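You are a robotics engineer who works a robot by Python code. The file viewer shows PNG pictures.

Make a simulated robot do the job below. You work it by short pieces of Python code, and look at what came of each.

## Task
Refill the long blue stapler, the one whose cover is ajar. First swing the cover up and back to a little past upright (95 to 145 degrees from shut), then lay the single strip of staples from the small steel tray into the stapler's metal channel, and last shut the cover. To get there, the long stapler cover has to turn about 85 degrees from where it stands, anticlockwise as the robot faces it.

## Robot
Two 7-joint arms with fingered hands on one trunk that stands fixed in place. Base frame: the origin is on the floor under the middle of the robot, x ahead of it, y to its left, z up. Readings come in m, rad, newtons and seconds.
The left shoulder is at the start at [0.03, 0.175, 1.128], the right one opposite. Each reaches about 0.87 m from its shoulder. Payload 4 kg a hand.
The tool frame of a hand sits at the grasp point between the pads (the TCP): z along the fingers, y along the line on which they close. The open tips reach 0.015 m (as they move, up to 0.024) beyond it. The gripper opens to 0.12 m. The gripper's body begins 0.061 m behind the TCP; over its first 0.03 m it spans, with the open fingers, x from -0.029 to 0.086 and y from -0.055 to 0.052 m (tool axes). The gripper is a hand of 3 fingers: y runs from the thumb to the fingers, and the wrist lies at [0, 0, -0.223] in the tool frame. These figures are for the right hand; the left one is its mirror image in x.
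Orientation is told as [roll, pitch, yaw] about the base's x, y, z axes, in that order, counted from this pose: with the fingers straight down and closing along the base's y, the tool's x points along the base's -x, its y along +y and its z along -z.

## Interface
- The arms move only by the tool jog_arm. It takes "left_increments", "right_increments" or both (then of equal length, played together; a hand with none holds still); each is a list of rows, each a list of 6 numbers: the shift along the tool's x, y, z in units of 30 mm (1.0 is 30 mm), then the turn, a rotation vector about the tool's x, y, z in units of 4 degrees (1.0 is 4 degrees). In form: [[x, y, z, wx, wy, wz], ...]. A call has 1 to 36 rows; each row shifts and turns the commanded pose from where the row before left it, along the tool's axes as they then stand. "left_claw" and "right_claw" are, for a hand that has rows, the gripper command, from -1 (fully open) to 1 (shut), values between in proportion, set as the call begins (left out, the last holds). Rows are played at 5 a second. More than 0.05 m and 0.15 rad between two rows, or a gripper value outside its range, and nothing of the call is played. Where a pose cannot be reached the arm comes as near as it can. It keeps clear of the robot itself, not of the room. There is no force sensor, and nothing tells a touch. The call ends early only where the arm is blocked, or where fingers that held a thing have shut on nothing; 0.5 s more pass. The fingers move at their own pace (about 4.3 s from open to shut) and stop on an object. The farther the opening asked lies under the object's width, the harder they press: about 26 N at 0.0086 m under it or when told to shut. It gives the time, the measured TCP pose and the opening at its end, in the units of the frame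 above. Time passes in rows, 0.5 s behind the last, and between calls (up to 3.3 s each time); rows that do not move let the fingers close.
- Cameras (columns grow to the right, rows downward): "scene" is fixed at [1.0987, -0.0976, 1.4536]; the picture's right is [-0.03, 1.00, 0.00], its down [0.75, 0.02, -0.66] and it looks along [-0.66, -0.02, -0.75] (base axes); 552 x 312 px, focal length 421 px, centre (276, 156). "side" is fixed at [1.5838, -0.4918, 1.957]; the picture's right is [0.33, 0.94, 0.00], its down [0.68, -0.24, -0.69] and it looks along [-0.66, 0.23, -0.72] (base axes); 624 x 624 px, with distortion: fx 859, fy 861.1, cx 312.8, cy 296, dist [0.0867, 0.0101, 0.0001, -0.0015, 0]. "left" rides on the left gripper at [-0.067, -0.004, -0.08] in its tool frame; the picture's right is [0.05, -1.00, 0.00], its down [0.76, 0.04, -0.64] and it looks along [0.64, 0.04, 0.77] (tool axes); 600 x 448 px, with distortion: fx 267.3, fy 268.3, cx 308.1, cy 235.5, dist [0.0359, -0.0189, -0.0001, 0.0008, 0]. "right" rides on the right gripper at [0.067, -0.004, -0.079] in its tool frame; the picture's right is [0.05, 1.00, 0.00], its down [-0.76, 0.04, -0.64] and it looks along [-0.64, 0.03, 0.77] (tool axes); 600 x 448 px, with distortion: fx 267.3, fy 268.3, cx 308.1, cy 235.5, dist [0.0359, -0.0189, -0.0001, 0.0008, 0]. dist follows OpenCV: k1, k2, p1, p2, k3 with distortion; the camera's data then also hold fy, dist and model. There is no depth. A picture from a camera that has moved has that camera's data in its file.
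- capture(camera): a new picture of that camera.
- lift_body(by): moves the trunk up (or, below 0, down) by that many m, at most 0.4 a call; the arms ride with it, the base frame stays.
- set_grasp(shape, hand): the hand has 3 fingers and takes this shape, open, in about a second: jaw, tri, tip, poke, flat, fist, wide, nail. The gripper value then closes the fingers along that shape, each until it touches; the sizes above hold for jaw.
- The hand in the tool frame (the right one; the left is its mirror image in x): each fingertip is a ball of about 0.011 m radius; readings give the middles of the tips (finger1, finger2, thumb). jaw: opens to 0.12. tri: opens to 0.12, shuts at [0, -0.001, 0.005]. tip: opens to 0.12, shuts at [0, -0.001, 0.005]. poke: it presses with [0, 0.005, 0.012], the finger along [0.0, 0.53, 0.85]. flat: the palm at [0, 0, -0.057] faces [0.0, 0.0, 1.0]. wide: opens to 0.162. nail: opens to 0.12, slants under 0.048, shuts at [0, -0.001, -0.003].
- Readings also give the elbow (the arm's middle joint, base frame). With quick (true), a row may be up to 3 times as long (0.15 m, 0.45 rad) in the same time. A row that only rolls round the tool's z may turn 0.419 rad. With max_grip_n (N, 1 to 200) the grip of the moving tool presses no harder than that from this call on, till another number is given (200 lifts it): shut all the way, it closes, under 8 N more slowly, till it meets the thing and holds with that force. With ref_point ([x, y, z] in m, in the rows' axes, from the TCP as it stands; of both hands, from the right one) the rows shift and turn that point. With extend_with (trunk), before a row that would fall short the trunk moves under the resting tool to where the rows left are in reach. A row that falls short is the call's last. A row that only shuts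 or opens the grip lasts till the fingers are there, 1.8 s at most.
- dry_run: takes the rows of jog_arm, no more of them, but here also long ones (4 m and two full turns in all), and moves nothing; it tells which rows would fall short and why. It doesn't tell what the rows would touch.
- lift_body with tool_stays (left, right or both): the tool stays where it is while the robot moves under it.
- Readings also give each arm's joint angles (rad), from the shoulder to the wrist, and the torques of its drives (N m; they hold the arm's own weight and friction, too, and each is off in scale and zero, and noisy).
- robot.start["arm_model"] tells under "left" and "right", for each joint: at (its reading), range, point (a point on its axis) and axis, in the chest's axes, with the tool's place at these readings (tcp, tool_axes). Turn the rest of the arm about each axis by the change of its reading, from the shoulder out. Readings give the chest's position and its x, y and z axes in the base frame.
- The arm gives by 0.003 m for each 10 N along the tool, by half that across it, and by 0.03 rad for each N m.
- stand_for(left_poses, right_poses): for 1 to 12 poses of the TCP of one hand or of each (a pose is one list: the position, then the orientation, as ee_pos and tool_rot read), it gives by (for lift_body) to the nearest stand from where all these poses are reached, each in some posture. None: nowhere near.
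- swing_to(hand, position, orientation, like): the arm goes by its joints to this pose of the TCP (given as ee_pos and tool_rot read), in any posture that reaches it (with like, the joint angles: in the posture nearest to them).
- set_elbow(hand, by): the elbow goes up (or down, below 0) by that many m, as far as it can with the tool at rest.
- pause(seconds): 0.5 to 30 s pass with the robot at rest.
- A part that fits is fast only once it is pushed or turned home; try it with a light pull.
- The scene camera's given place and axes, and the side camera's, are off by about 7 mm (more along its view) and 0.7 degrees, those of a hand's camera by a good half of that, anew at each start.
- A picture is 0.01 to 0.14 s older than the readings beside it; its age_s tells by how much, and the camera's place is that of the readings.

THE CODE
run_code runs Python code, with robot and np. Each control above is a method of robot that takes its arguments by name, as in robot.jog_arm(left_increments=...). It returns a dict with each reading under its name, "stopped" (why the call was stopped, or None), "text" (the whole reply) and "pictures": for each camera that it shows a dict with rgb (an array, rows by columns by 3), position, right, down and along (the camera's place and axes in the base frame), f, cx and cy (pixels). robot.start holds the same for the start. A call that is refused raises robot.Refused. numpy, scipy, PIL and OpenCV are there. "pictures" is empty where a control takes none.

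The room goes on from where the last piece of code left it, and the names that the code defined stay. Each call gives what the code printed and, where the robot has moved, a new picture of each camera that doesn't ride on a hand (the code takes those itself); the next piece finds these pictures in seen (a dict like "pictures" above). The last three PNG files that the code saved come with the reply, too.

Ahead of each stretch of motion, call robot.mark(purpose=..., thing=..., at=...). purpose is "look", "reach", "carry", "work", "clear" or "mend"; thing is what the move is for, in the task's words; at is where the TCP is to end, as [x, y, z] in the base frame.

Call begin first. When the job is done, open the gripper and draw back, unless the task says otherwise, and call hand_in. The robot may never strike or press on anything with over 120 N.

Request:
begin()

```text
The code runs in /workdir/runs/start0.
time_s: 0.0
left_ee_pos: [0.5064, 0.1152, 1.004]
left_tool_rot: [-0.001, 0.0, 0.002]
left_grip_width: 0.1201
left_shape: jaw
left_fingertips: [[-0.0144, 0.0712, 0.0057], [0.0154, 0.0712, 0.0047], [-0.0003, -0.0717, 0.0029]]
left_joint angles: [-0.3, 0.642, -0.161, 1.644, -0.309, 0.944, 1.932]
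left_joint torques: [-4.56, -15.52, 0.0, -5.06, -0.02, 0.2, -0.33]
left_elbow: [0.2494, 0.1999, 1.3798]
right_ee_pos: [0.5223, -0.3332, 1.0368]
right_tool_rot: [0.0, 0.0, 0.002]
right_grip_width: 0.1201
right_shape: jaw
right_fingertips: [[0.0148, 0.0699, 0.0044], [-0.0153, 0.0699, 0.0051], [-0.0001, -0.072, 0.0023]]
right_joint angles: [0.084, 0.56, -0.187, 1.415, -0.271, 1.105, -1.695]
right_joint torques: [-5.58, -14.18, 2.83, -5.96, -0.02, 0.08, 0.01]
right_elbow: [0.2356, -0.2878, 1.3656]
trunk travel left (down, up): [-0.189, 0.351]
chest position: [0.0007, -0.0006, 1.1275]
chest axes: [[1.0, -0.0002, -0.0004], [0.0002, 1.0, 0.0], [0.0004, 0.0, 1.0]]
at 0 s; pictures: scene, side
```

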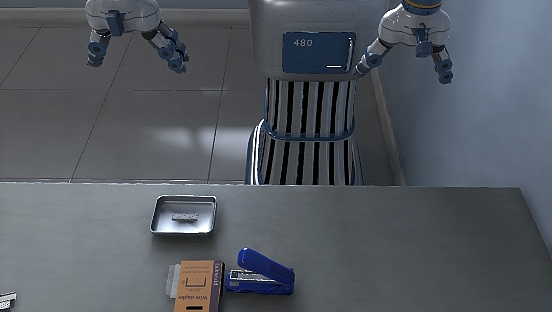

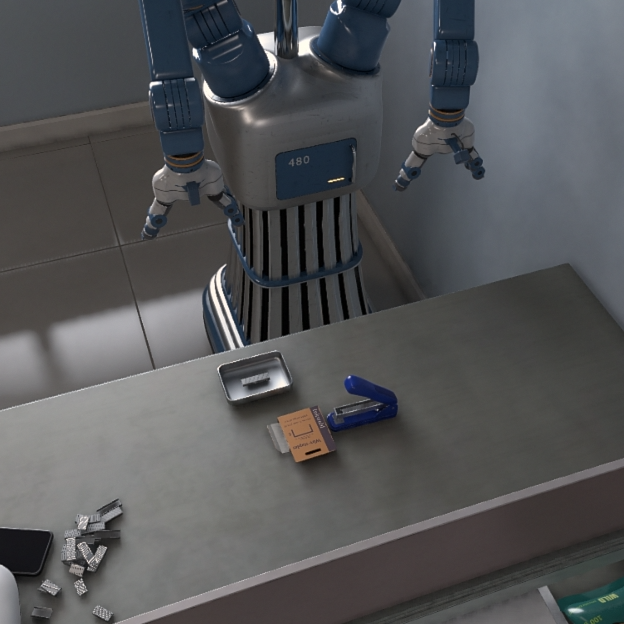

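```python
import cv2, json
from PIL import Image
print(robot.start.keys())
print(robot.start['text'][:3000])
P={}
for c in ['scene','side','left','right']:
    r=robot.capture(camera=c)
    P[c]=r['pictures'][c]
    print(c,{k:v for k,v in P[c].items() if k!='rgb'})
def crop(p,box,s,name):
    im=Image.fromarray(p['rgb']).crop(box)
    im=im.resize((im.width*s,im.height*s),Image.BICUBIC); im.save(name)
crop(P['scene'],(130,180,330,312),6,'a.png')
crop(P['side'],(200,330,420,480),5,'b.png')
Image.fromarray(np.hstack([P['left']['rgb'],P['right']['rgb']])).save('c.png')
print(robot.start['arm_model'])
```

```text
dict_keys(['stopped', 'text', 'time_s', 'left_ee_pos', 'left_tool_rot', 'left_grip_width', 'left_shape', 'left_fingertips', 'left_joint angles', 'left_joint torques', 'left_elbow', 'right_ee_pos', 'right_tool_rot', 'right_grip_width', 'right_shape', 'right_fingertips', 'right_joint angles', 'right_joint torques', 'right_elbow', 'trunk travel left (down, up)', 'chest position', 'chest axes', 'pictures', 'arm_model'])
time_s: 0.0
left_ee_pos: [0.5064, 0.1152, 1.004]
left_tool_rot: [-0.001, 0.0, 0.002]
left_grip_width: 0.1201
left_shape: jaw
left_fingertips: [[-0.0144, 0.0712, 0.0057], [0.0154, 0.0712, 0.0047], [-0.0003, -0.0717, 0.0029]]
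left_joint angles: [-0.3, 0.642, -0.161, 1.644, -0.309, 0.944, 1.932]
left_joint torques: [-4.56, -15.52, 0.0, -5.06, -0.02, 0.2, -0.33]
left_elbow: [0.2494, 0.1999, 1.3798]
right_ee_pos: [0.5223, -0.3332, 1.0368]
right_tool_rot: [0.0, 0.0, 0.002]
right_grip_width: 0.1201
right_shape: jaw
right_fingertips: [[0.0148, 0.0699, 0.0044], [-0.0153, 0.0699, 0.0051], [-0.0001, -0.072, 0.0023]]
right_joint angles: [0.084, 0.56, -0.187, 1.415, -0.271, 1.105, -1.695]
right_joint torques: [-5.58, -14.18, 2.83, -5.96, -0.02, 0.08, 0.01]
right_elbow: [0.2356, -0.2878, 1.3656]
trunk travel left (down, up): [-0.189, 0.351]
chest position: [0.0007, -0.0006, 1.1275]
chest axes: [[1.0, -0.0002, -0.0004], [0.0002, 1.0, 0.0], [0.0004, 0.0, 1.0]]
scene {'position': array([ 1.0987, -0.0976,  1.4536]), 'right': array([-0.0264,  0.9997,  0.    ]), 'down': array([ 0.7522,  0.0199, -0.6587]), 'along': array([-0.6584, -0.0174, -0.7524]), 'f': 420.9, 'cx': 276.0, 'cy': 156.0, 'age_s': 0.128}
side {'position': array([ 1.5838, -0.4918,  1.957 ]), 'right': array([0.329 , 0.9443, 0.    ]), 'down': array([ 0.6792, -0.2366, -0.6948]), 'along': array([-0.6561,  0.2286, -0.7192]), 'f': 859.0, 'cx': 312.8, 'cy': 296.0, 'fy': 861.1, 'dist': array([ 0.0867,  0.0101,  0.0001, -0.0015,  0.    ]), 'model': 'radial', 'age_s': 0.131}
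left {'position': array([0.5726, 0.1136, 1.085 ]), 'right': array([-5.510e-02, -9.985e-01,  2.000e-04]), 'down': array([-0.7639,  0.0424,  0.644 ]), 'along': array([-0.643 ,  0.0353, -0.765 ]), 'f': 267.3, 'cx': 308.1, 'cy': 235.5, 'fy': 268.3, 'dist': array([ 0.0359, -0.0189, -0.0001,  0.0008,  0.    ]), 'model': 'radial', 'age_s': 0.114}
right {'position': array([ 0.4555, -0.338 ,  1.1153]), 'right': array([-5.480e-02,  9.985e-01, -7.000e-04]), 'down': array([0.7639, 0.0424, 0.6439]), 'along': array([ 0.643 ,  0.0348, -0.7651]), 'f': 267.3, 'cx': 308.1, 'cy': 235.5, 'fy': 268.3, 'dist': array([ 0.0359, -0.0189, -0.0001,  0.0008,  0.    ]), 'model': 'radial', 'age_s': 0.137}
{'left': {'at': [-0.30089, 0.64263, -0.16005, 1.6434, -0.3091, 0.94492, 1.93243], 'range': [[-2.25147, 2.25147], [-1.46608, 2.05949], [-2.56563, 2.56563], [0.03491, 2.56563], [-2.86234, 2.86234], [-2.00713, 2.00713], [-3.00197, 3.00197]], 'point': [[0.0296, 0.1202, -0.1501], [0.0295, 0.175, 0.0002], [0.0866, 0.1858, 0.0814], [0.2488, 0.2008, 0.2518], [0.346, 0.1757, 0.2221], [0.5045, 0.1158, 0.0999], [0.5045, 0.1158, 0.0299]], 'axis': [[-0.0004, 0.3429, 0.9394], [0.2964, 0.8972, -0.3274], [-0.5721, -0.1077, -0.8131], [0.1707, 0.954, -0.2464], [-0.7586, 0.2869, 0.585], [0.354, 0.9353, 0.0003], [-0.001, 0.0, 1.0]], 'slides': [False, False, False, False, False, False, False], 'tcp': [0.5047, 0.1158, -0.1227], 'tool_axes': [[-1.0, 0.0001, -0.001], [0.0001, 1.0, 0.0], [0.001, 0.0, -1.0]]}, 'right': {'at': [0.08343, 0.55973, -0.18605, 1.41616, -0.27088, 1.10392, -1.69384], 'range': [[-2.25147, 2.25147], [-1.46608, 2.05949], [-2.56563, 2.56563], [0.03491, 2.56563], [-2.86234, 2.86234], [-2.00713, 2.00713], [-3.00197, 3.00197]], 'point': [[0.0296, -0.1201, -0.1501], [0.0295, -0.175, 0.0002], [0.0823, -0.2082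, 0.0782], [0.2348, -0.2877, 0.2394], [0.3362, -0.31, 0.2262], [0.5214, -0.3329, 0.1322], [0.5215, -0.3329, 0.0622]], 'axis': [[0.0004, 0.3429, -0.9394], [0.0832, 0.9361, 0.3417], [0.5288, -0.3322, 0.7811], [0.238, 0.9414, 0.2392], [0.8864, -0.1098, -0.4497], [0.123, 0.9924, 0.0001], [0.0005, 0.0001, -1.0]], 'slides': [False, False, False, False, False, False, False], 'tcp': [0.5215, -0.3329, -0.0904], 'tool_axes': [[-1.0, 0.0003, -0.0005], [0.0003, 1.0, 0.0001], [0.0005, 0.0001, -1.0]]}}
at 0 s; pictures: a.png, b.png, c.png
```

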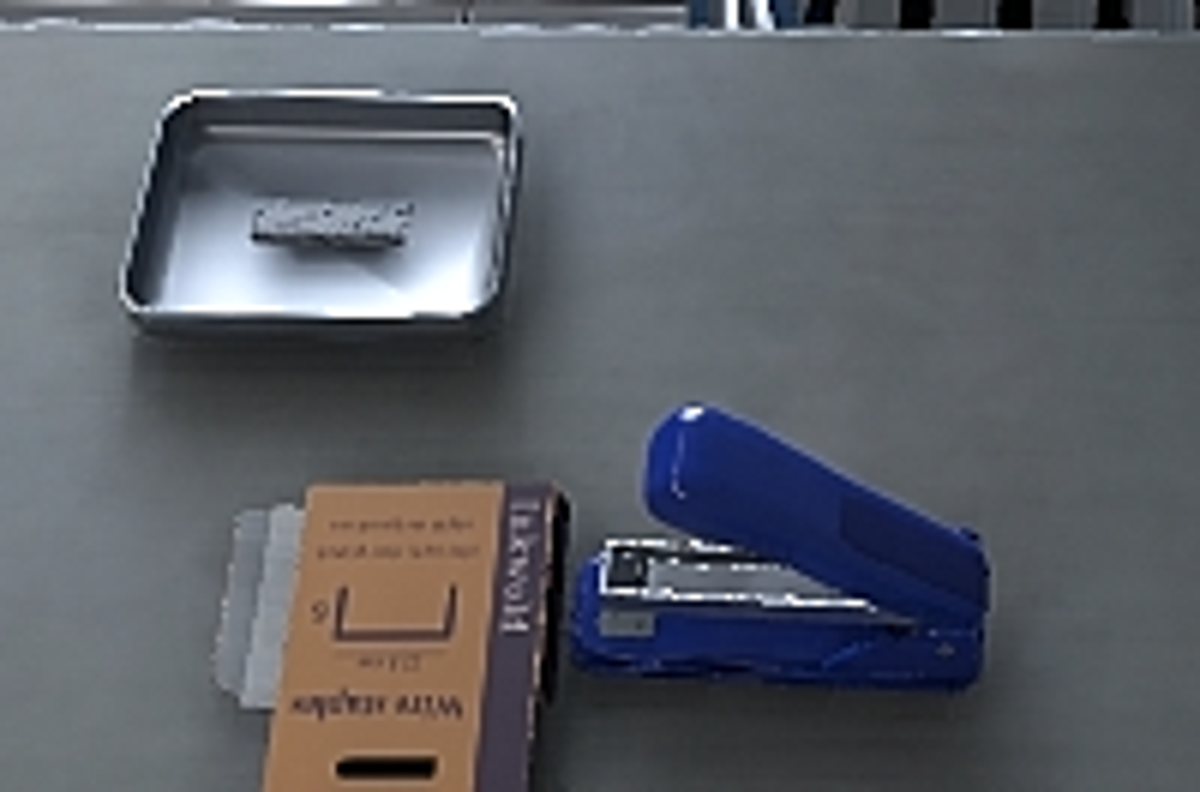

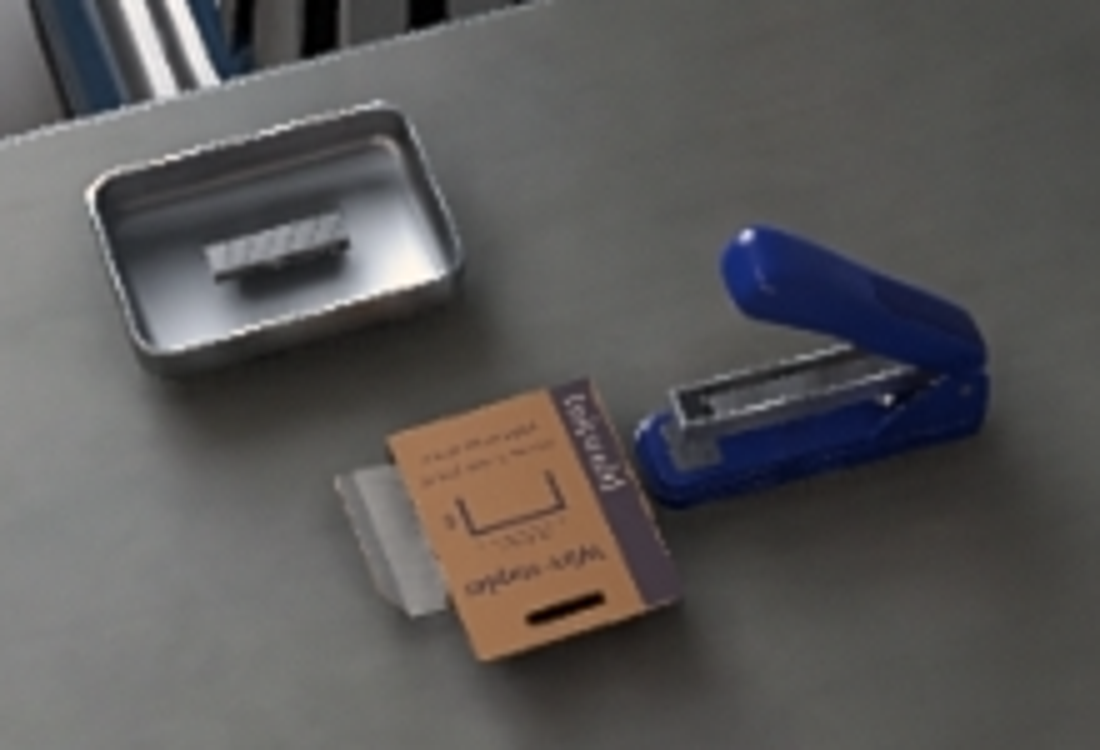

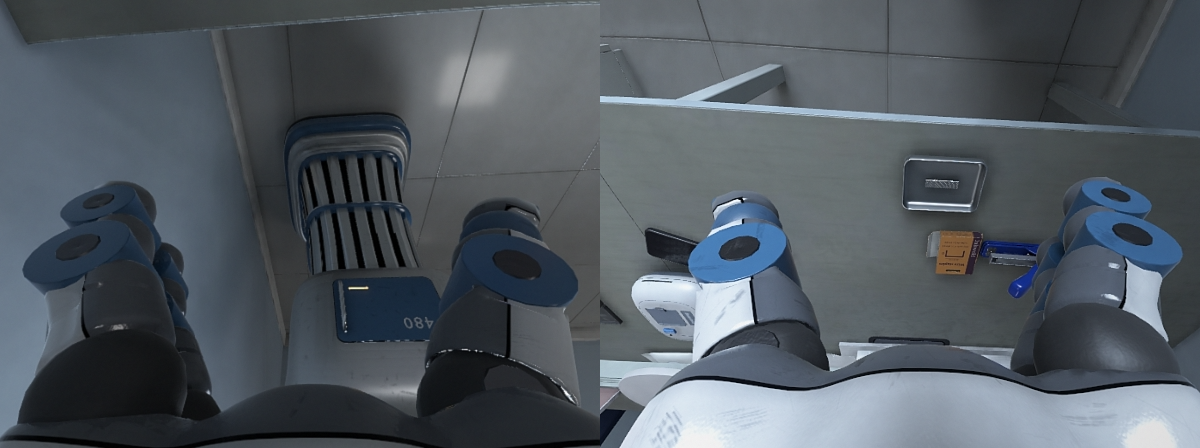

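```python
def ray(p,uv):
    u,v=uv
    fx=p['f']; fy=p.get('fy',fx)
    if 'dist' in p:
        K=np.array([[fx,0,p['cx']],[0,fy,p['cy']],[0,0,1.]])
        x,y=cv2.undistortPoints(np.array([[[u,v]]],float),K,np.array(p['dist'],float))[0,0]
    else:
        x,y=(u-p['cx'])/fx,(v-p['cy'])/fy
    d=np.array(p['along'])+x*np.array(p['right'])+y*np.array(p['down'])
    return np.array(p['position'],float),d/np.linalg.norm(d)
def proj(p,X):
    X=np.atleast_2d(X)-p['position']
    c=np.stack([X@p['right'],X@p['down'],X@p['along']],1)
    fx=p['f']; fy=p.get('fy',fx)
    K=np.array([[fx,0,p['cx']],[0,fy,p['cy']],[0,0,1.]])
    uv,_=cv2.projectPoints(c,np.zeros(3),np.zeros(3),K,np.array(p.get('dist',np.zeros(5)),float))
    return uv[:,0]
def tri(obs):
    A=np.zeros((3,3));b=np.zeros(3)
    for p,uv in obs:
        o,d=ray(p,uv);M=np.eye(3)-np.outer(d,d);A+=M;b+=M@o
    X=np.linalg.solve(A,b)
    return X,[np.round(proj(p,X)[0]-uv,1) for p,uv in obs]
def onz(p,uv,z):
    o,d=ray(p,uv);return o+d*(z-o[2])/d[2]
from PIL import ImageDraw
def crop(p,box,s,name=None,grid=10,pts=None,gam=1.0):
    a=p['rgb']
    if gam!=1: a=(255*(a/255.)**gam).astype(np.uint8)
    im=Image.fromarray(a).crop(box)
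    im=im.resize((im.width*s,im.height*s),Image.BICUBIC)
    d=ImageDraw.Draw(im)
    if grid:
        for u in range((box[0]//grid+1)*grid,box[2],grid):
            x=(u-box[0]+.5)*s; d.line([(x,0),(x,8)],fill='yellow'); d.text((x+2,8),str(u),fill='yellow')
        for v in range((box[1]//grid+1)*grid,box[3],grid):
            y=(v-box[1]+.5)*s; d.line([(0,y),(8,y)],fill='yellow'); d.text((10,y-5),str(v),fill='yellow')
    if pts is not None:
        for u,v in pts:
            x=(u-box[0]+.5)*s;y=(v-box[1]+.5)*s
            d.ellipse([x-2,y-2,x+2,y+2],fill='red')
    if name: im.save(name)
    return im
crop(P['right'],(285,140,455,310),6,'a.png',gam=.8)
crop(P['scene'],(210,235,310,305),11,'b.png',gam=.7)
crop(P['side'],(315,365,410,440),11,'c.png',gam=.7)
```

```text
at 0 s; pictures: a.png, b.png, c.png
```

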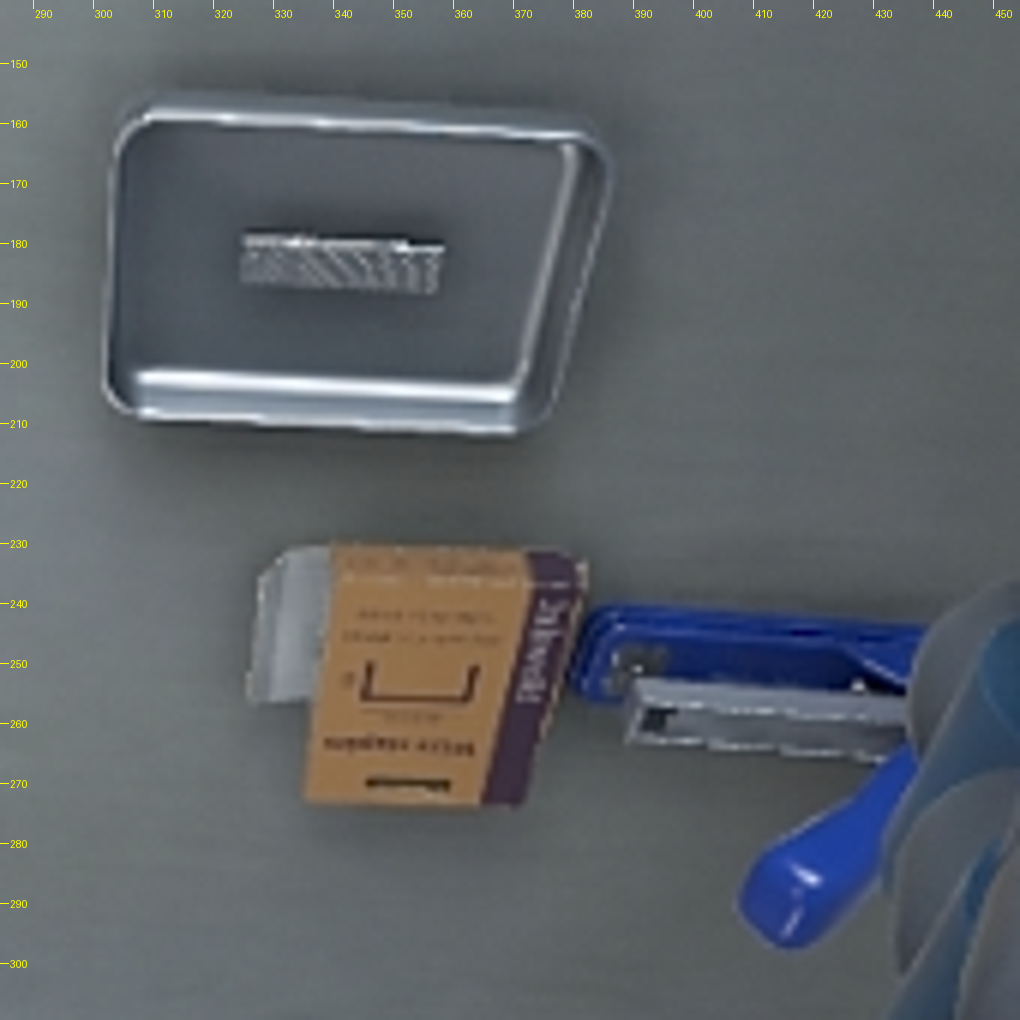

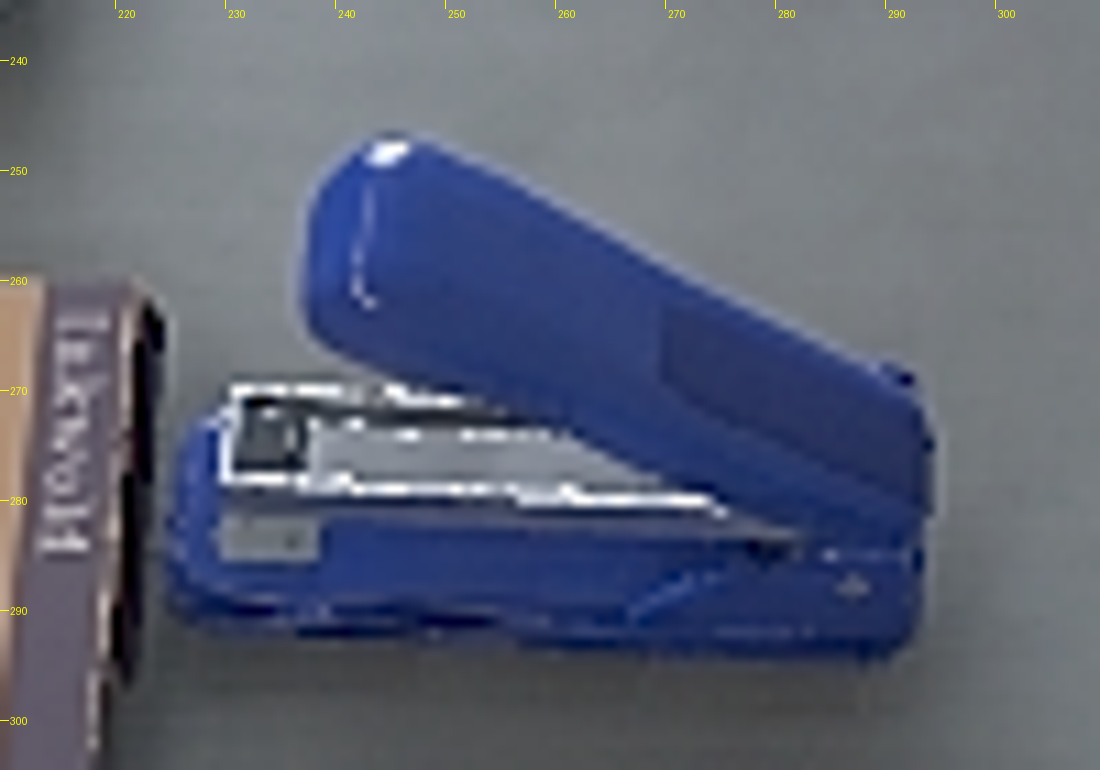

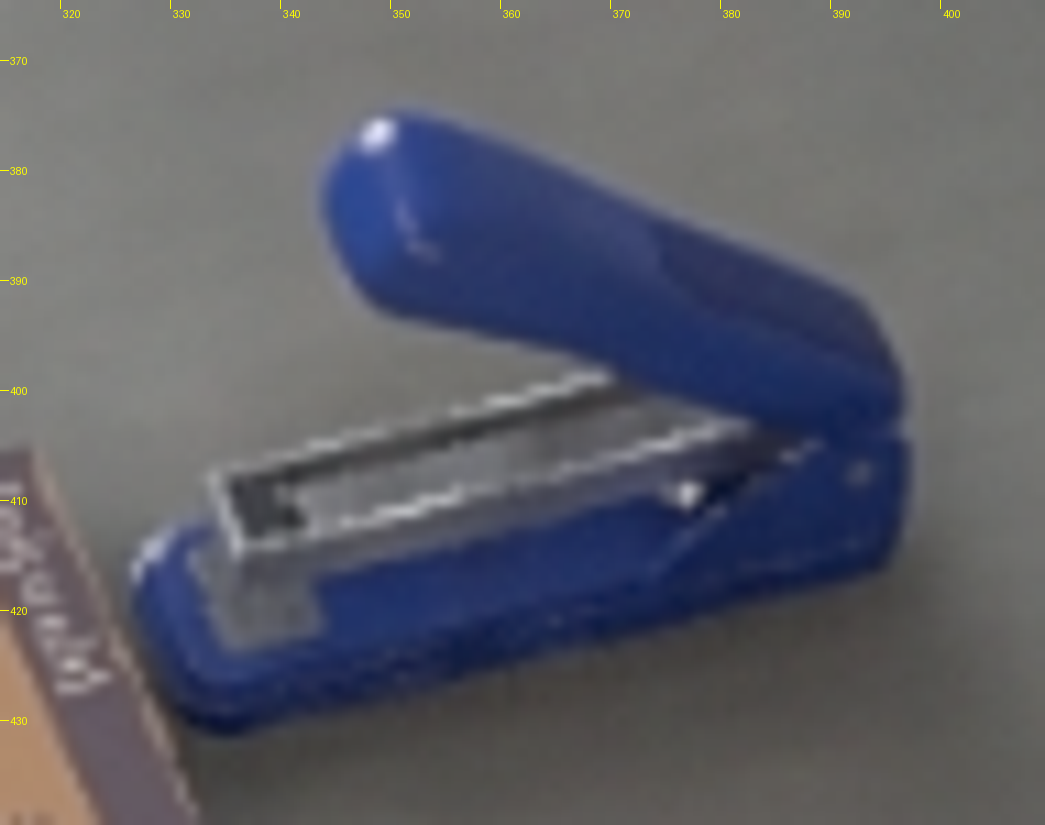

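```python
S,D,R=P['scene'],P['side'],P['right']
pts={
'ch_front_near(robot side)':[(S,(230.7,269.8)),(D,(334,407.7)),(R,(390.7,256))],
'ch_front_far':[(S,(230,278)),(D,(336.2,414.2)),(R,(389,262.7))],
'box tl':[(S,(181,260.6)),(D,(277.2,417)),(R,(340,236))],
'box tr':[(S,(221.6,260)),(D,(317.3,405.3)),(R,(379.3,237))],
'box bl':[(D,(295.6,461.5)),(R,(335.2,273))],
'box br':[(D,(335.4,448.5)),(R,(371.3,273.4))],
'strip c':[(S,(185,215.6)),(D,(255,378.6)),(R,(341.3,184))],
'pin':[(S,(287,287.7)),(D,(392.6,407.3))],
'nose':[(S,(243,256)),(D,(350.5,383)),(R,(416,290))],
'anvil':[(S,(234,282)),(D,(337.5,419)),(R,(390.5,250.5))],
}
for k,o in pts.items():
    X,e=tri(o);print(k,X.round(4),e)
crop(P['scene'],(145,188,225,242),12,'b.png',gam=.9)
crop(P['side'],(212,345,298,410),12,'c.png',gam=.8)
```

```text
ch_front_near(robot side) [ 0.7734 -0.1779  0.7856] [array([ 3.3, -0.3]), array([-3.5,  1.1]), array([0.3, 1.2])]
ch_front_far [ 0.7883 -0.1781  0.7867] [array([ 3. , -0.5]), array([-2.7,  1.1]), array([-0.1,  1.1])]
box tl [ 0.7485 -0.2692  0.7684] [array([ 3.8, -0.9]), array([-2.7,  1.2]), array([-0.9,  1.5])]
box tr [ 0.7468 -0.1988  0.7678] [array([ 2.8, -0.1]), array([-3.7,  1.1]), array([1. , 1.2])]
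box bl [ 0.8401 -0.2634  0.7665] [array([-0.7,  0.3]), array([0.7, 0.1])]
box br [ 0.8379 -0.1937  0.7659] [array([-0.6,  0.4]), array([0.7, 0.1])]
strip c [ 0.6521 -0.2798  0.7636] [array([ 3.2, -0.4]), array([-2.5,  0.4]), array([-1.1,  1.6])]
pin [ 0.8146 -0.086   0.8048] [array([0.9, 1.7]), array([-1.3, -1.2])]
nose [ 0.7812 -0.1526  0.8508] [array([ 3.5, -0.3]), array([-3.1,  1.2]), array([-0. ,  1.3])]
anvil [ 0.7824 -0.1726  0.762 ] [array([ 3.6, -1.4]), array([-2.4,  1.5]), array([-1. ,  1.2])]
at 0 s; pictures: b.png, c.png
```

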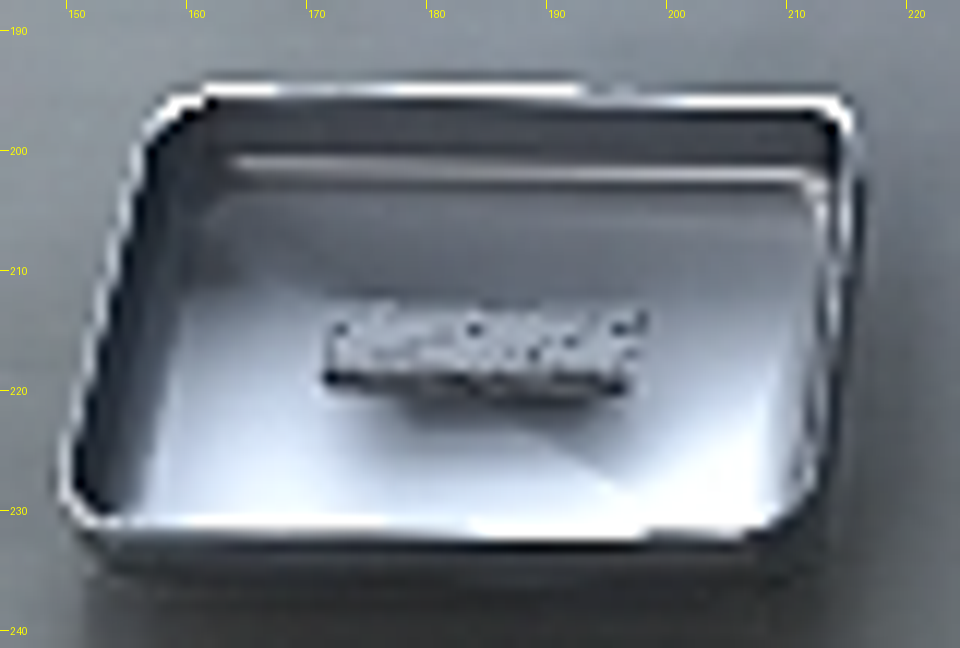

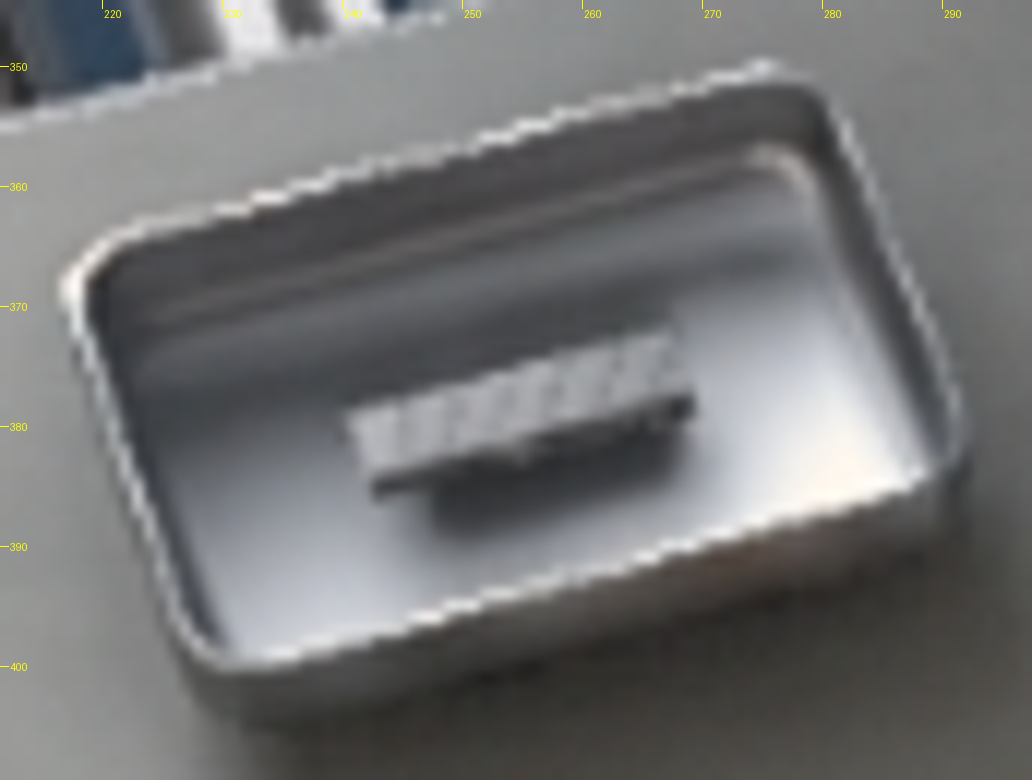

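```python
from scipy.spatial.transform import Rotation as Rot, Slerp
from scipy.optimize import least_squares
R0=np.diag([-1.,1,-1])
def rpy2R(r): return Rot.from_euler('xyz',r).as_matrix()@R0
def R2rpy(R): return Rot.from_matrix(R@R0.T).as_euler('xyz')
def Rt(t):
    t=np.radians(t); return np.array([[np.cos(t),0,np.sin(t)],[0,-1,0],[np.sin(t),0,-np.cos(t)]]).T
AM=robot.start['arm_model']['right']
def fk(q,chest=np.array([0.0007,-0.0006,1.1275]),allp=False):
    Rm=np.eye(3);t=np.zeros(3);ps=[]
    for i in range(7):
        a=np.array(AM['axis'][i]);a/=np.linalg.norm(a);p=np.array(AM['point'][i])
        ps.append(Rm@p+t+chest)
        Ri=Rot.from_rotvec(a*(q[i]-AM['at'][i])).as_matrix()
        t=t+Rm@(p-Ri@p);Rm=Rm@Ri
    out=(Rm@np.array(AM['tcp'])+t+chest,Rm@np.array(AM['tool_axes']).T)
    return out+(ps,) if allp else out
for t in [0,20,30,35,40,45,60]:
    for nm,p in [('chan',[0.781,-0.145,0.795]),('tray',[0.652,-0.28,0.765])]:
        r=robot.stand_for(right_poses=[list(p)+list(R2rpy(Rt(t)))])
        print(t,nm,r['text'][:150].replace('\n',' | '))
for uv in [(0,183),(245,185),(520,187)]: print(onz(S,uv,0.75))
crop(P['scene'],(70,0,210,90),8,'a.png',gam=.7)
crop(P['side'],(125,140,265,250),8,'b.png',gam=.7)
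crop(P['right'],(0,0,600,448),2,'c.png',gam=.8,grid=50)
```

```text
0 chan by: None
0 tray by: None
20 chan by: None
20 tray by: -0.1
30 chan by: None
30 tray by: -0.1
35 chan by: None
35 tray by: -0.1
40 chan by: -0.1
40 tray by: -0.1
45 chan by: -0.1
45 tray by: 0.0
60 chan by: -0.1
60 tray by: 0.0
[ 0.57379316 -0.69230263  0.75      ]
[ 0.56545194 -0.17667364  0.75      ]
[0.55552287 0.39752196 0.75      ]
at 0 s; pictures: scene, side, a.png, b.png, c.png
```

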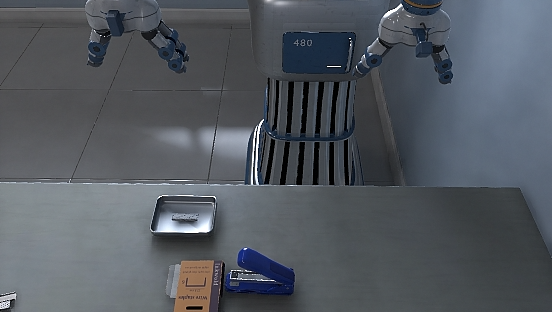

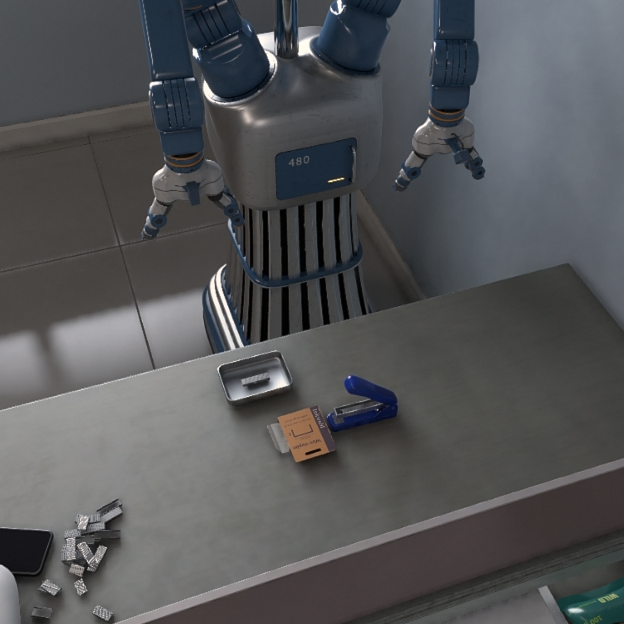

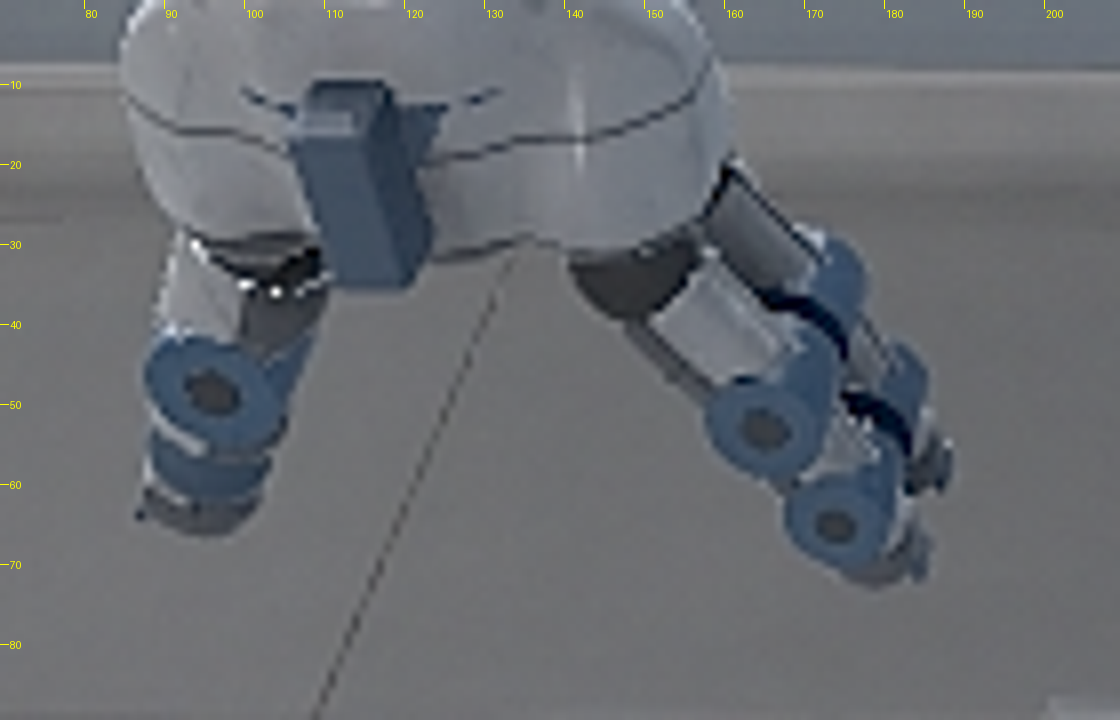

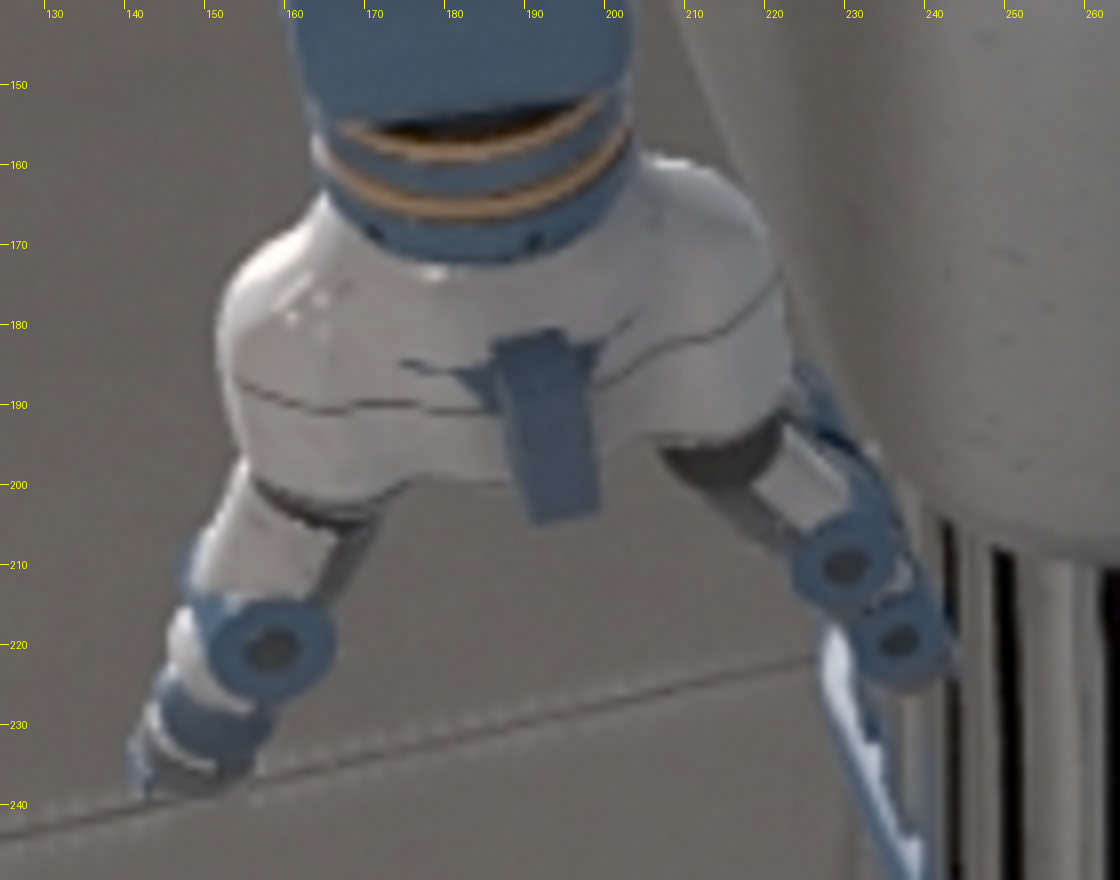

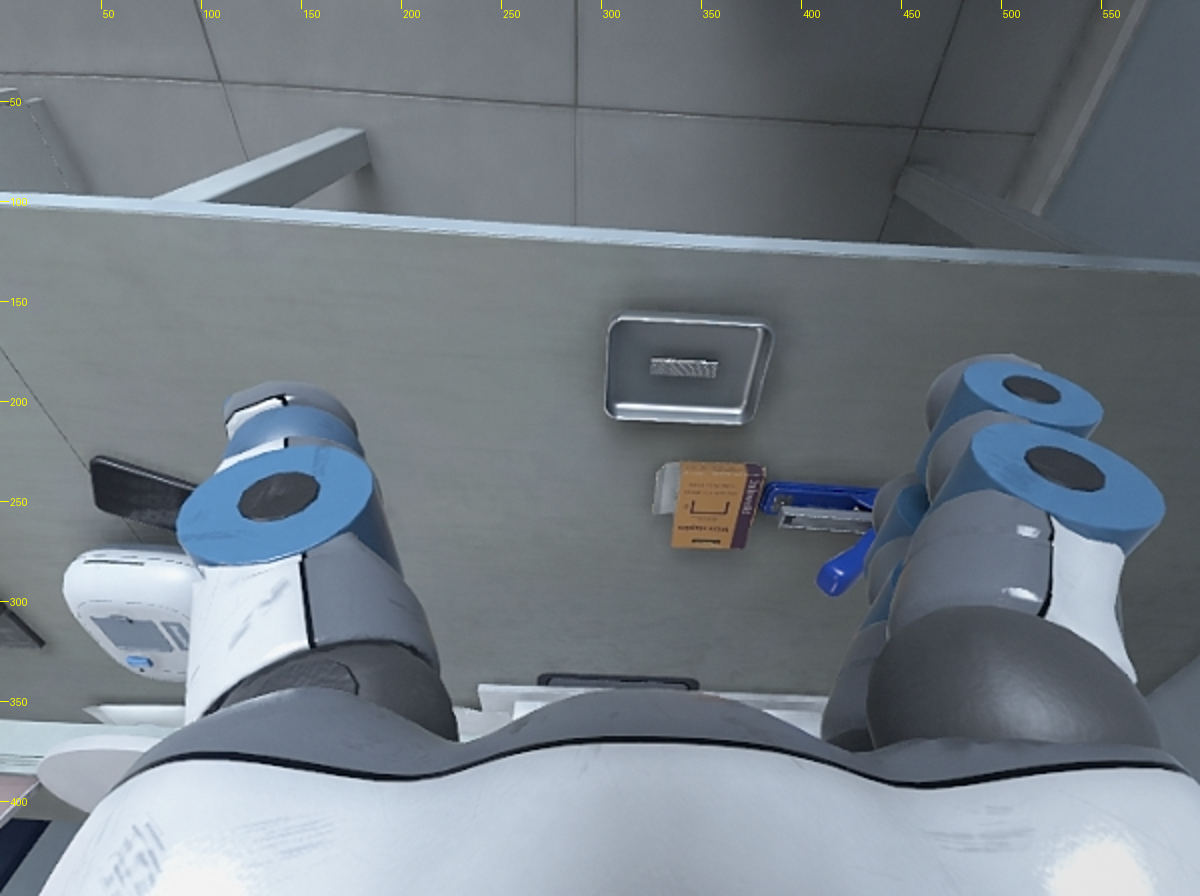

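```python
def rows_from(p0,Ra,poses):
    rows=[]
    for p,Rb in poses:
        d=Ra.T@(np.array(p)-p0)/0.03
        w=np.degrees(Rot.from_matrix(Ra.T@Rb).as_rotvec())/4
        rows.append([float(x) for x in np.r_[d,w]]);p0=np.array(p);Ra=Rb
    return rows
def ease(n,a=0.25):
    # trapezoid profile
    t=(np.arange(n)+.5)/n
    v=np.minimum(1,np.minimum(t,1-t)/a) if a>0 else np.ones(n)
    return np.cumsum(v)/v.sum()
def Ry(d): return Rot.from_euler('y',d,degrees=True).as_matrix()
def Rz(d): return Rot.from_euler('z',d,degrees=True).as_matrix()
def Rx(d): return Rot.from_euler('x',d,degrees=True).as_matrix()
st=robot.start
p0=np.array(st['right_ee_pos']);Ra=rpy2R(st['right_tool_rot'])
W1=np.array([0.665,-0.285,0.86])
def path1(p0,W1):
    return [(p0+(W1-p0)*s, Ry(-50*s)@Rz(0.11*(1-s))@R0@Rz(180*s)) for s in ease(27,0.15)]
ps=path1(p0,W1+[0,0,.1])
rows=rows_from(p0,Ra,ps)
print(np.abs(ps[-1][1]-Rt(50)).max(), max(np.linalg.norm(r[3:]) for r in rows)*4)
print(robot.dry_run(right_increments=rows)['text'])
```

```text
1.2246467991473532e-16 8.144048824002247
every row is in reach
right fingertips at the last pose, as now bent (base frame): [[0.678, -0.355, 0.968], [0.659, -0.355, 0.945], [0.667, -0.213, 0.958]]
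at 0 s; pictures: scene, side
```

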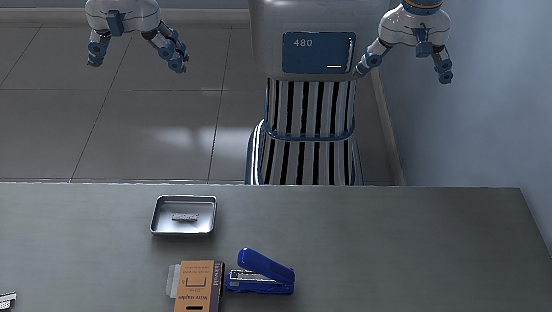

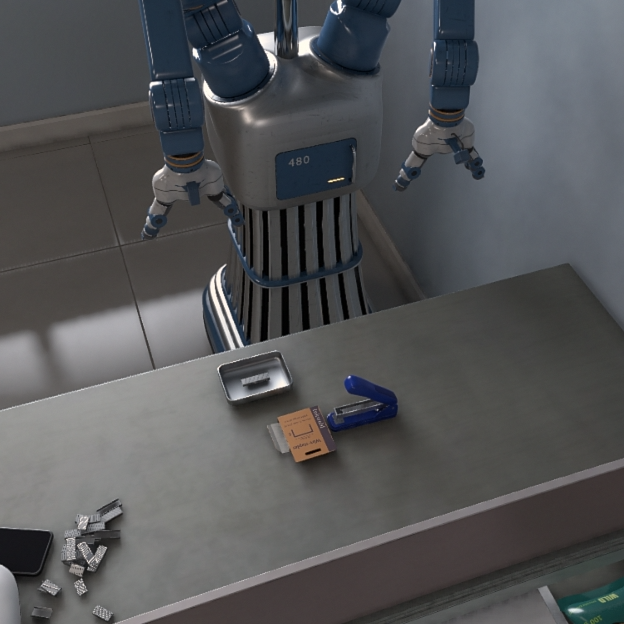

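```python
W1=np.array([0.665,-0.275,0.84])
robot.mark(purpose='reach',thing='long stapler cover',at=[0.78,-0.23,0.82])
r=robot.lift_body(by=-0.1);print(r['text'])
p0=np.array(r['right_ee_pos']);Ra=rpy2R(r['right_tool_rot'])
ps=path1(p0,W1)
r=robot.jog_arm(right_increments=rows_from(p0,Ra,ps));print(r['text'])
cmd=[ps[-1][0].copy(),ps[-1][1].copy()]
V=[dict(p=P['right'],pos=np.array(st['right_ee_pos']),R=rpy2R(st['right_tool_rot']),tips=st['right_fingertips'])]
def snap():
    r=robot.capture(camera='right')
    v=dict(p=r['pictures']['right'])
    rr=r if 'right_ee_pos' in r else last
    v.update(pos=np.array(rr['right_ee_pos']),R=rpy2R(rr['right_tool_rot']),tips=rr['right_fingertips'])
    V.append(v);print('view',len(V)-1,v['pos'],np.degrees(Rot.from_matrix(v['R']@cmd[1].T).as_rotvec()).round(2),v['pos']-cmd[0])
    return v
last=r
v=snap()
crop(v['p'],(0,0,600,448),2,'a.png',gam=.8,grid=50)
```

```text
time_s: 1.8
left_ee_pos: [0.5057, 0.1159, 0.9046]
left_tool_rot: [-0.001, 0.0, 0.002]
left_grip_width: 0.1201
left_shape: jaw
left_fingertips: [[-0.0144, 0.0712, 0.0057], [0.0154, 0.0712, 0.0047], [-0.0003, -0.0717, 0.0029]]
left_joint angles: [-0.302, 0.642, -0.161, 1.642, -0.309, 0.948, 1.932]
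left_joint torques: [-3.9, -14.83, 0.03, -5.27, -0.03, 0.17, -0.43]
left_elbow: [0.2485, 0.201, 1.2764]
right_ee_pos: [0.5225, -0.3325, 0.9376]
right_tool_rot: [0.0, 0.0, 0.002]
right_grip_width: 0.1201
right_shape: jaw
right_fingertips: [[0.0148, 0.0699, 0.0044], [-0.0153, 0.0699, 0.0051], [-0.0001, -0.072, 0.0023]]
right_joint angles: [0.086, 0.559, -0.183, 1.415, -0.272, 1.107, -1.693]
right_joint torques: [-5.21, -13.76, 3.05, -5.44, -0.09, 0.03, 0.03]
right_elbow: [0.2353, -0.2908, 1.2662]
trunk travel left (down, up): [-0.089, 0.451]
chest position: [0.0003, -0.0009, 1.028]
chest axes: [[1.0, -0.0002, -0.0003], [0.0002, 1.0, 0.0], [0.0003, 0.0, 1.0]]
time_s: 7.5
left_ee_pos: [0.5053, 0.1149, 0.9047]
left_tool_rot: [-0.001, 0.0, 0.002]
left_grip_width: 0.1201
left_shape: jaw
left_fingertips: [[-0.0144, 0.0712, 0.0057], [0.0154, 0.0712, 0.0047], [-0.0003, -0.0717, 0.0029]]
left_joint angles: [-0.302, 0.642, -0.161, 1.642, -0.309, 0.946, 1.932]
left_joint torques: [-4.89, -15.3, -0.06, -5.13, -0.14, 0.3, -0.32]
left_elbow: [0.2485, 0.201, 1.2764]
right_ee_pos: [0.6657, -0.2753, 0.8395]
right_tool_rot: [0.003, 0.868, 3.142]
right_grip_width: 0.1201
right_shape: jaw
right_fingertips: [[0.0148, 0.0699, 0.0044], [-0.0153, 0.0699, 0.0051], [-0.0001, -0.072, 0.0023]]
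right_joint angles: [0.438, 0.801, 0.29, 1.698, 0.553, -0.319, 0.457]
right_joint torques: [-5.9, -16.44, 5.63, -4.03, -0.48, -0.41, -0.01]
right_elbow: [0.2715, -0.3407, 1.1855]
right joints allow a turn about the tool's z of: [4.189, -6.283]
trunk travel left (down, up): [-0.089, 0.451]
chest position: [0.0005, -0.0009, 1.0279]
chest axes: [[1.0, -0.0001, -0.0005], [0.0001, 1.0, 0.0], [0.0005, 0.0, 1.0]]
view 1 [ 0.6657 -0.2753  0.8395] [-0.11  0.27 -0.11] [ 0.0007 -0.0003 -0.0005]
at 8 s; pictures: scene, side, a.png
```

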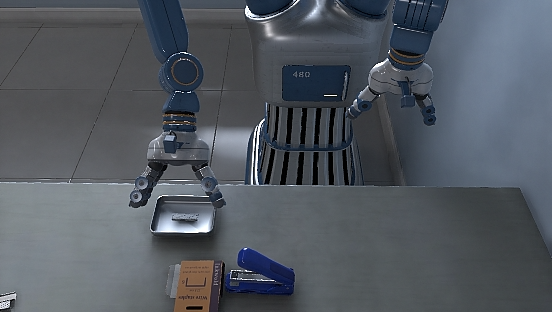

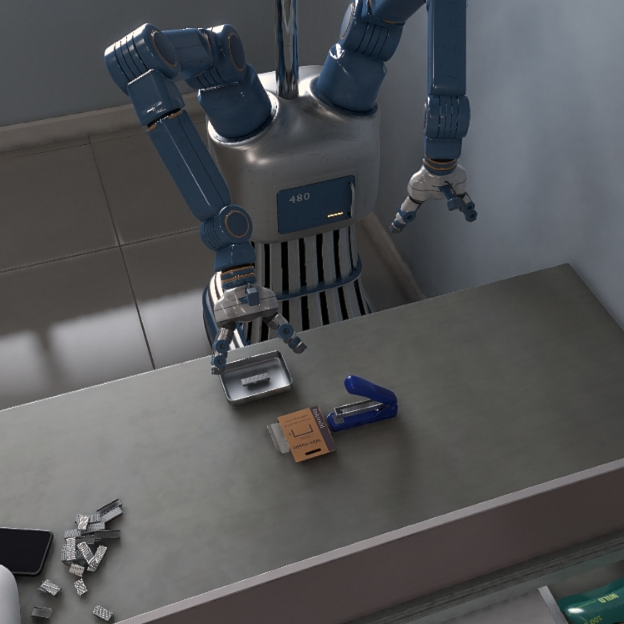

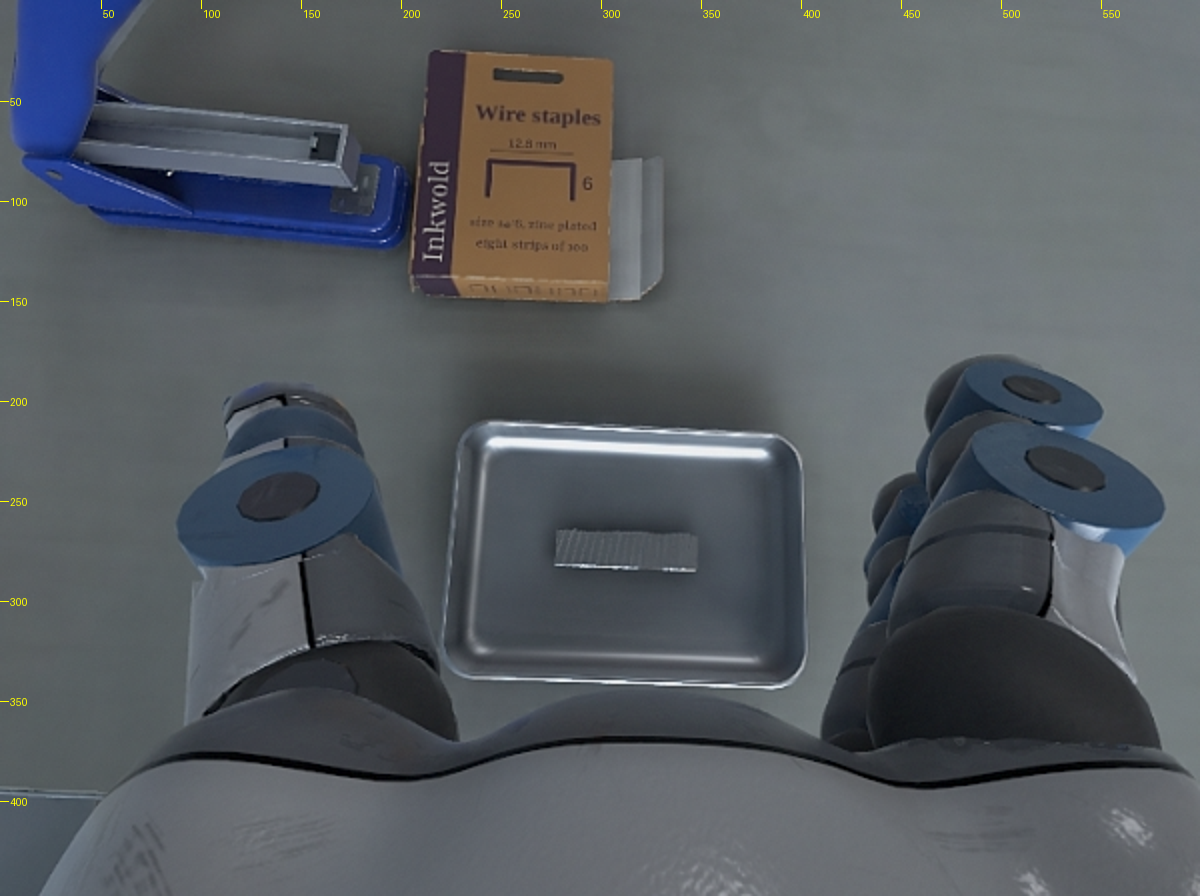

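```python
crop(V[1]['p'],(0,10,210,135),6,'a.png',gam=.7)
crop(V[1]['p'],(215,200,410,350),6,'b.png',gam=.7)
crop(V[1]['p'],(195,15,345,160),7,'c.png',gam=.7)
print({k:v for k,v in V[1]['p'].items() if k!='rgb'})
F=[dict(scene=P['scene'],side=P['side']),dict(seen)]
for v in V:
    p=v['p'];print(v['R'].T@(p['position']-v['pos']),v['R'].T@p['right'],v['R'].T@p['down'],v['R'].T@p['along'])
```

```text
{'position': array([ 0.6466, -0.2727,  0.9406]), 'right': array([ 0.0299, -0.9986,  0.0441]), 'down': array([-0.985 , -0.0369, -0.1684]), 'along': array([ 0.1698, -0.0384, -0.9848]), 'f': 267.3, 'cx': 308.1, 'cy': 235.5, 'fy': 268.3, 'dist': array([ 0.0359, -0.0189, -0.0001,  0.0008,  0.    ]), 'model': 'radial', 'age_s': 0.114}
[ 0.06680947 -0.00466639 -0.0785    ] [5.28028917e-02 9.98607603e-01 7.00000000e-04] [-0.76398327  0.04087212 -0.6439    ] [-0.64306831  0.03351393  0.7651    ]
[ 0.06479844 -0.00236801 -0.07992706] [ 0.05271302  0.9986256  -0.00300391] [-0.76516383  0.03842687 -0.64264521] [-0.64169881  0.03617075  0.76619316]
at 8 s; pictures: a.png, b.png, c.png
```

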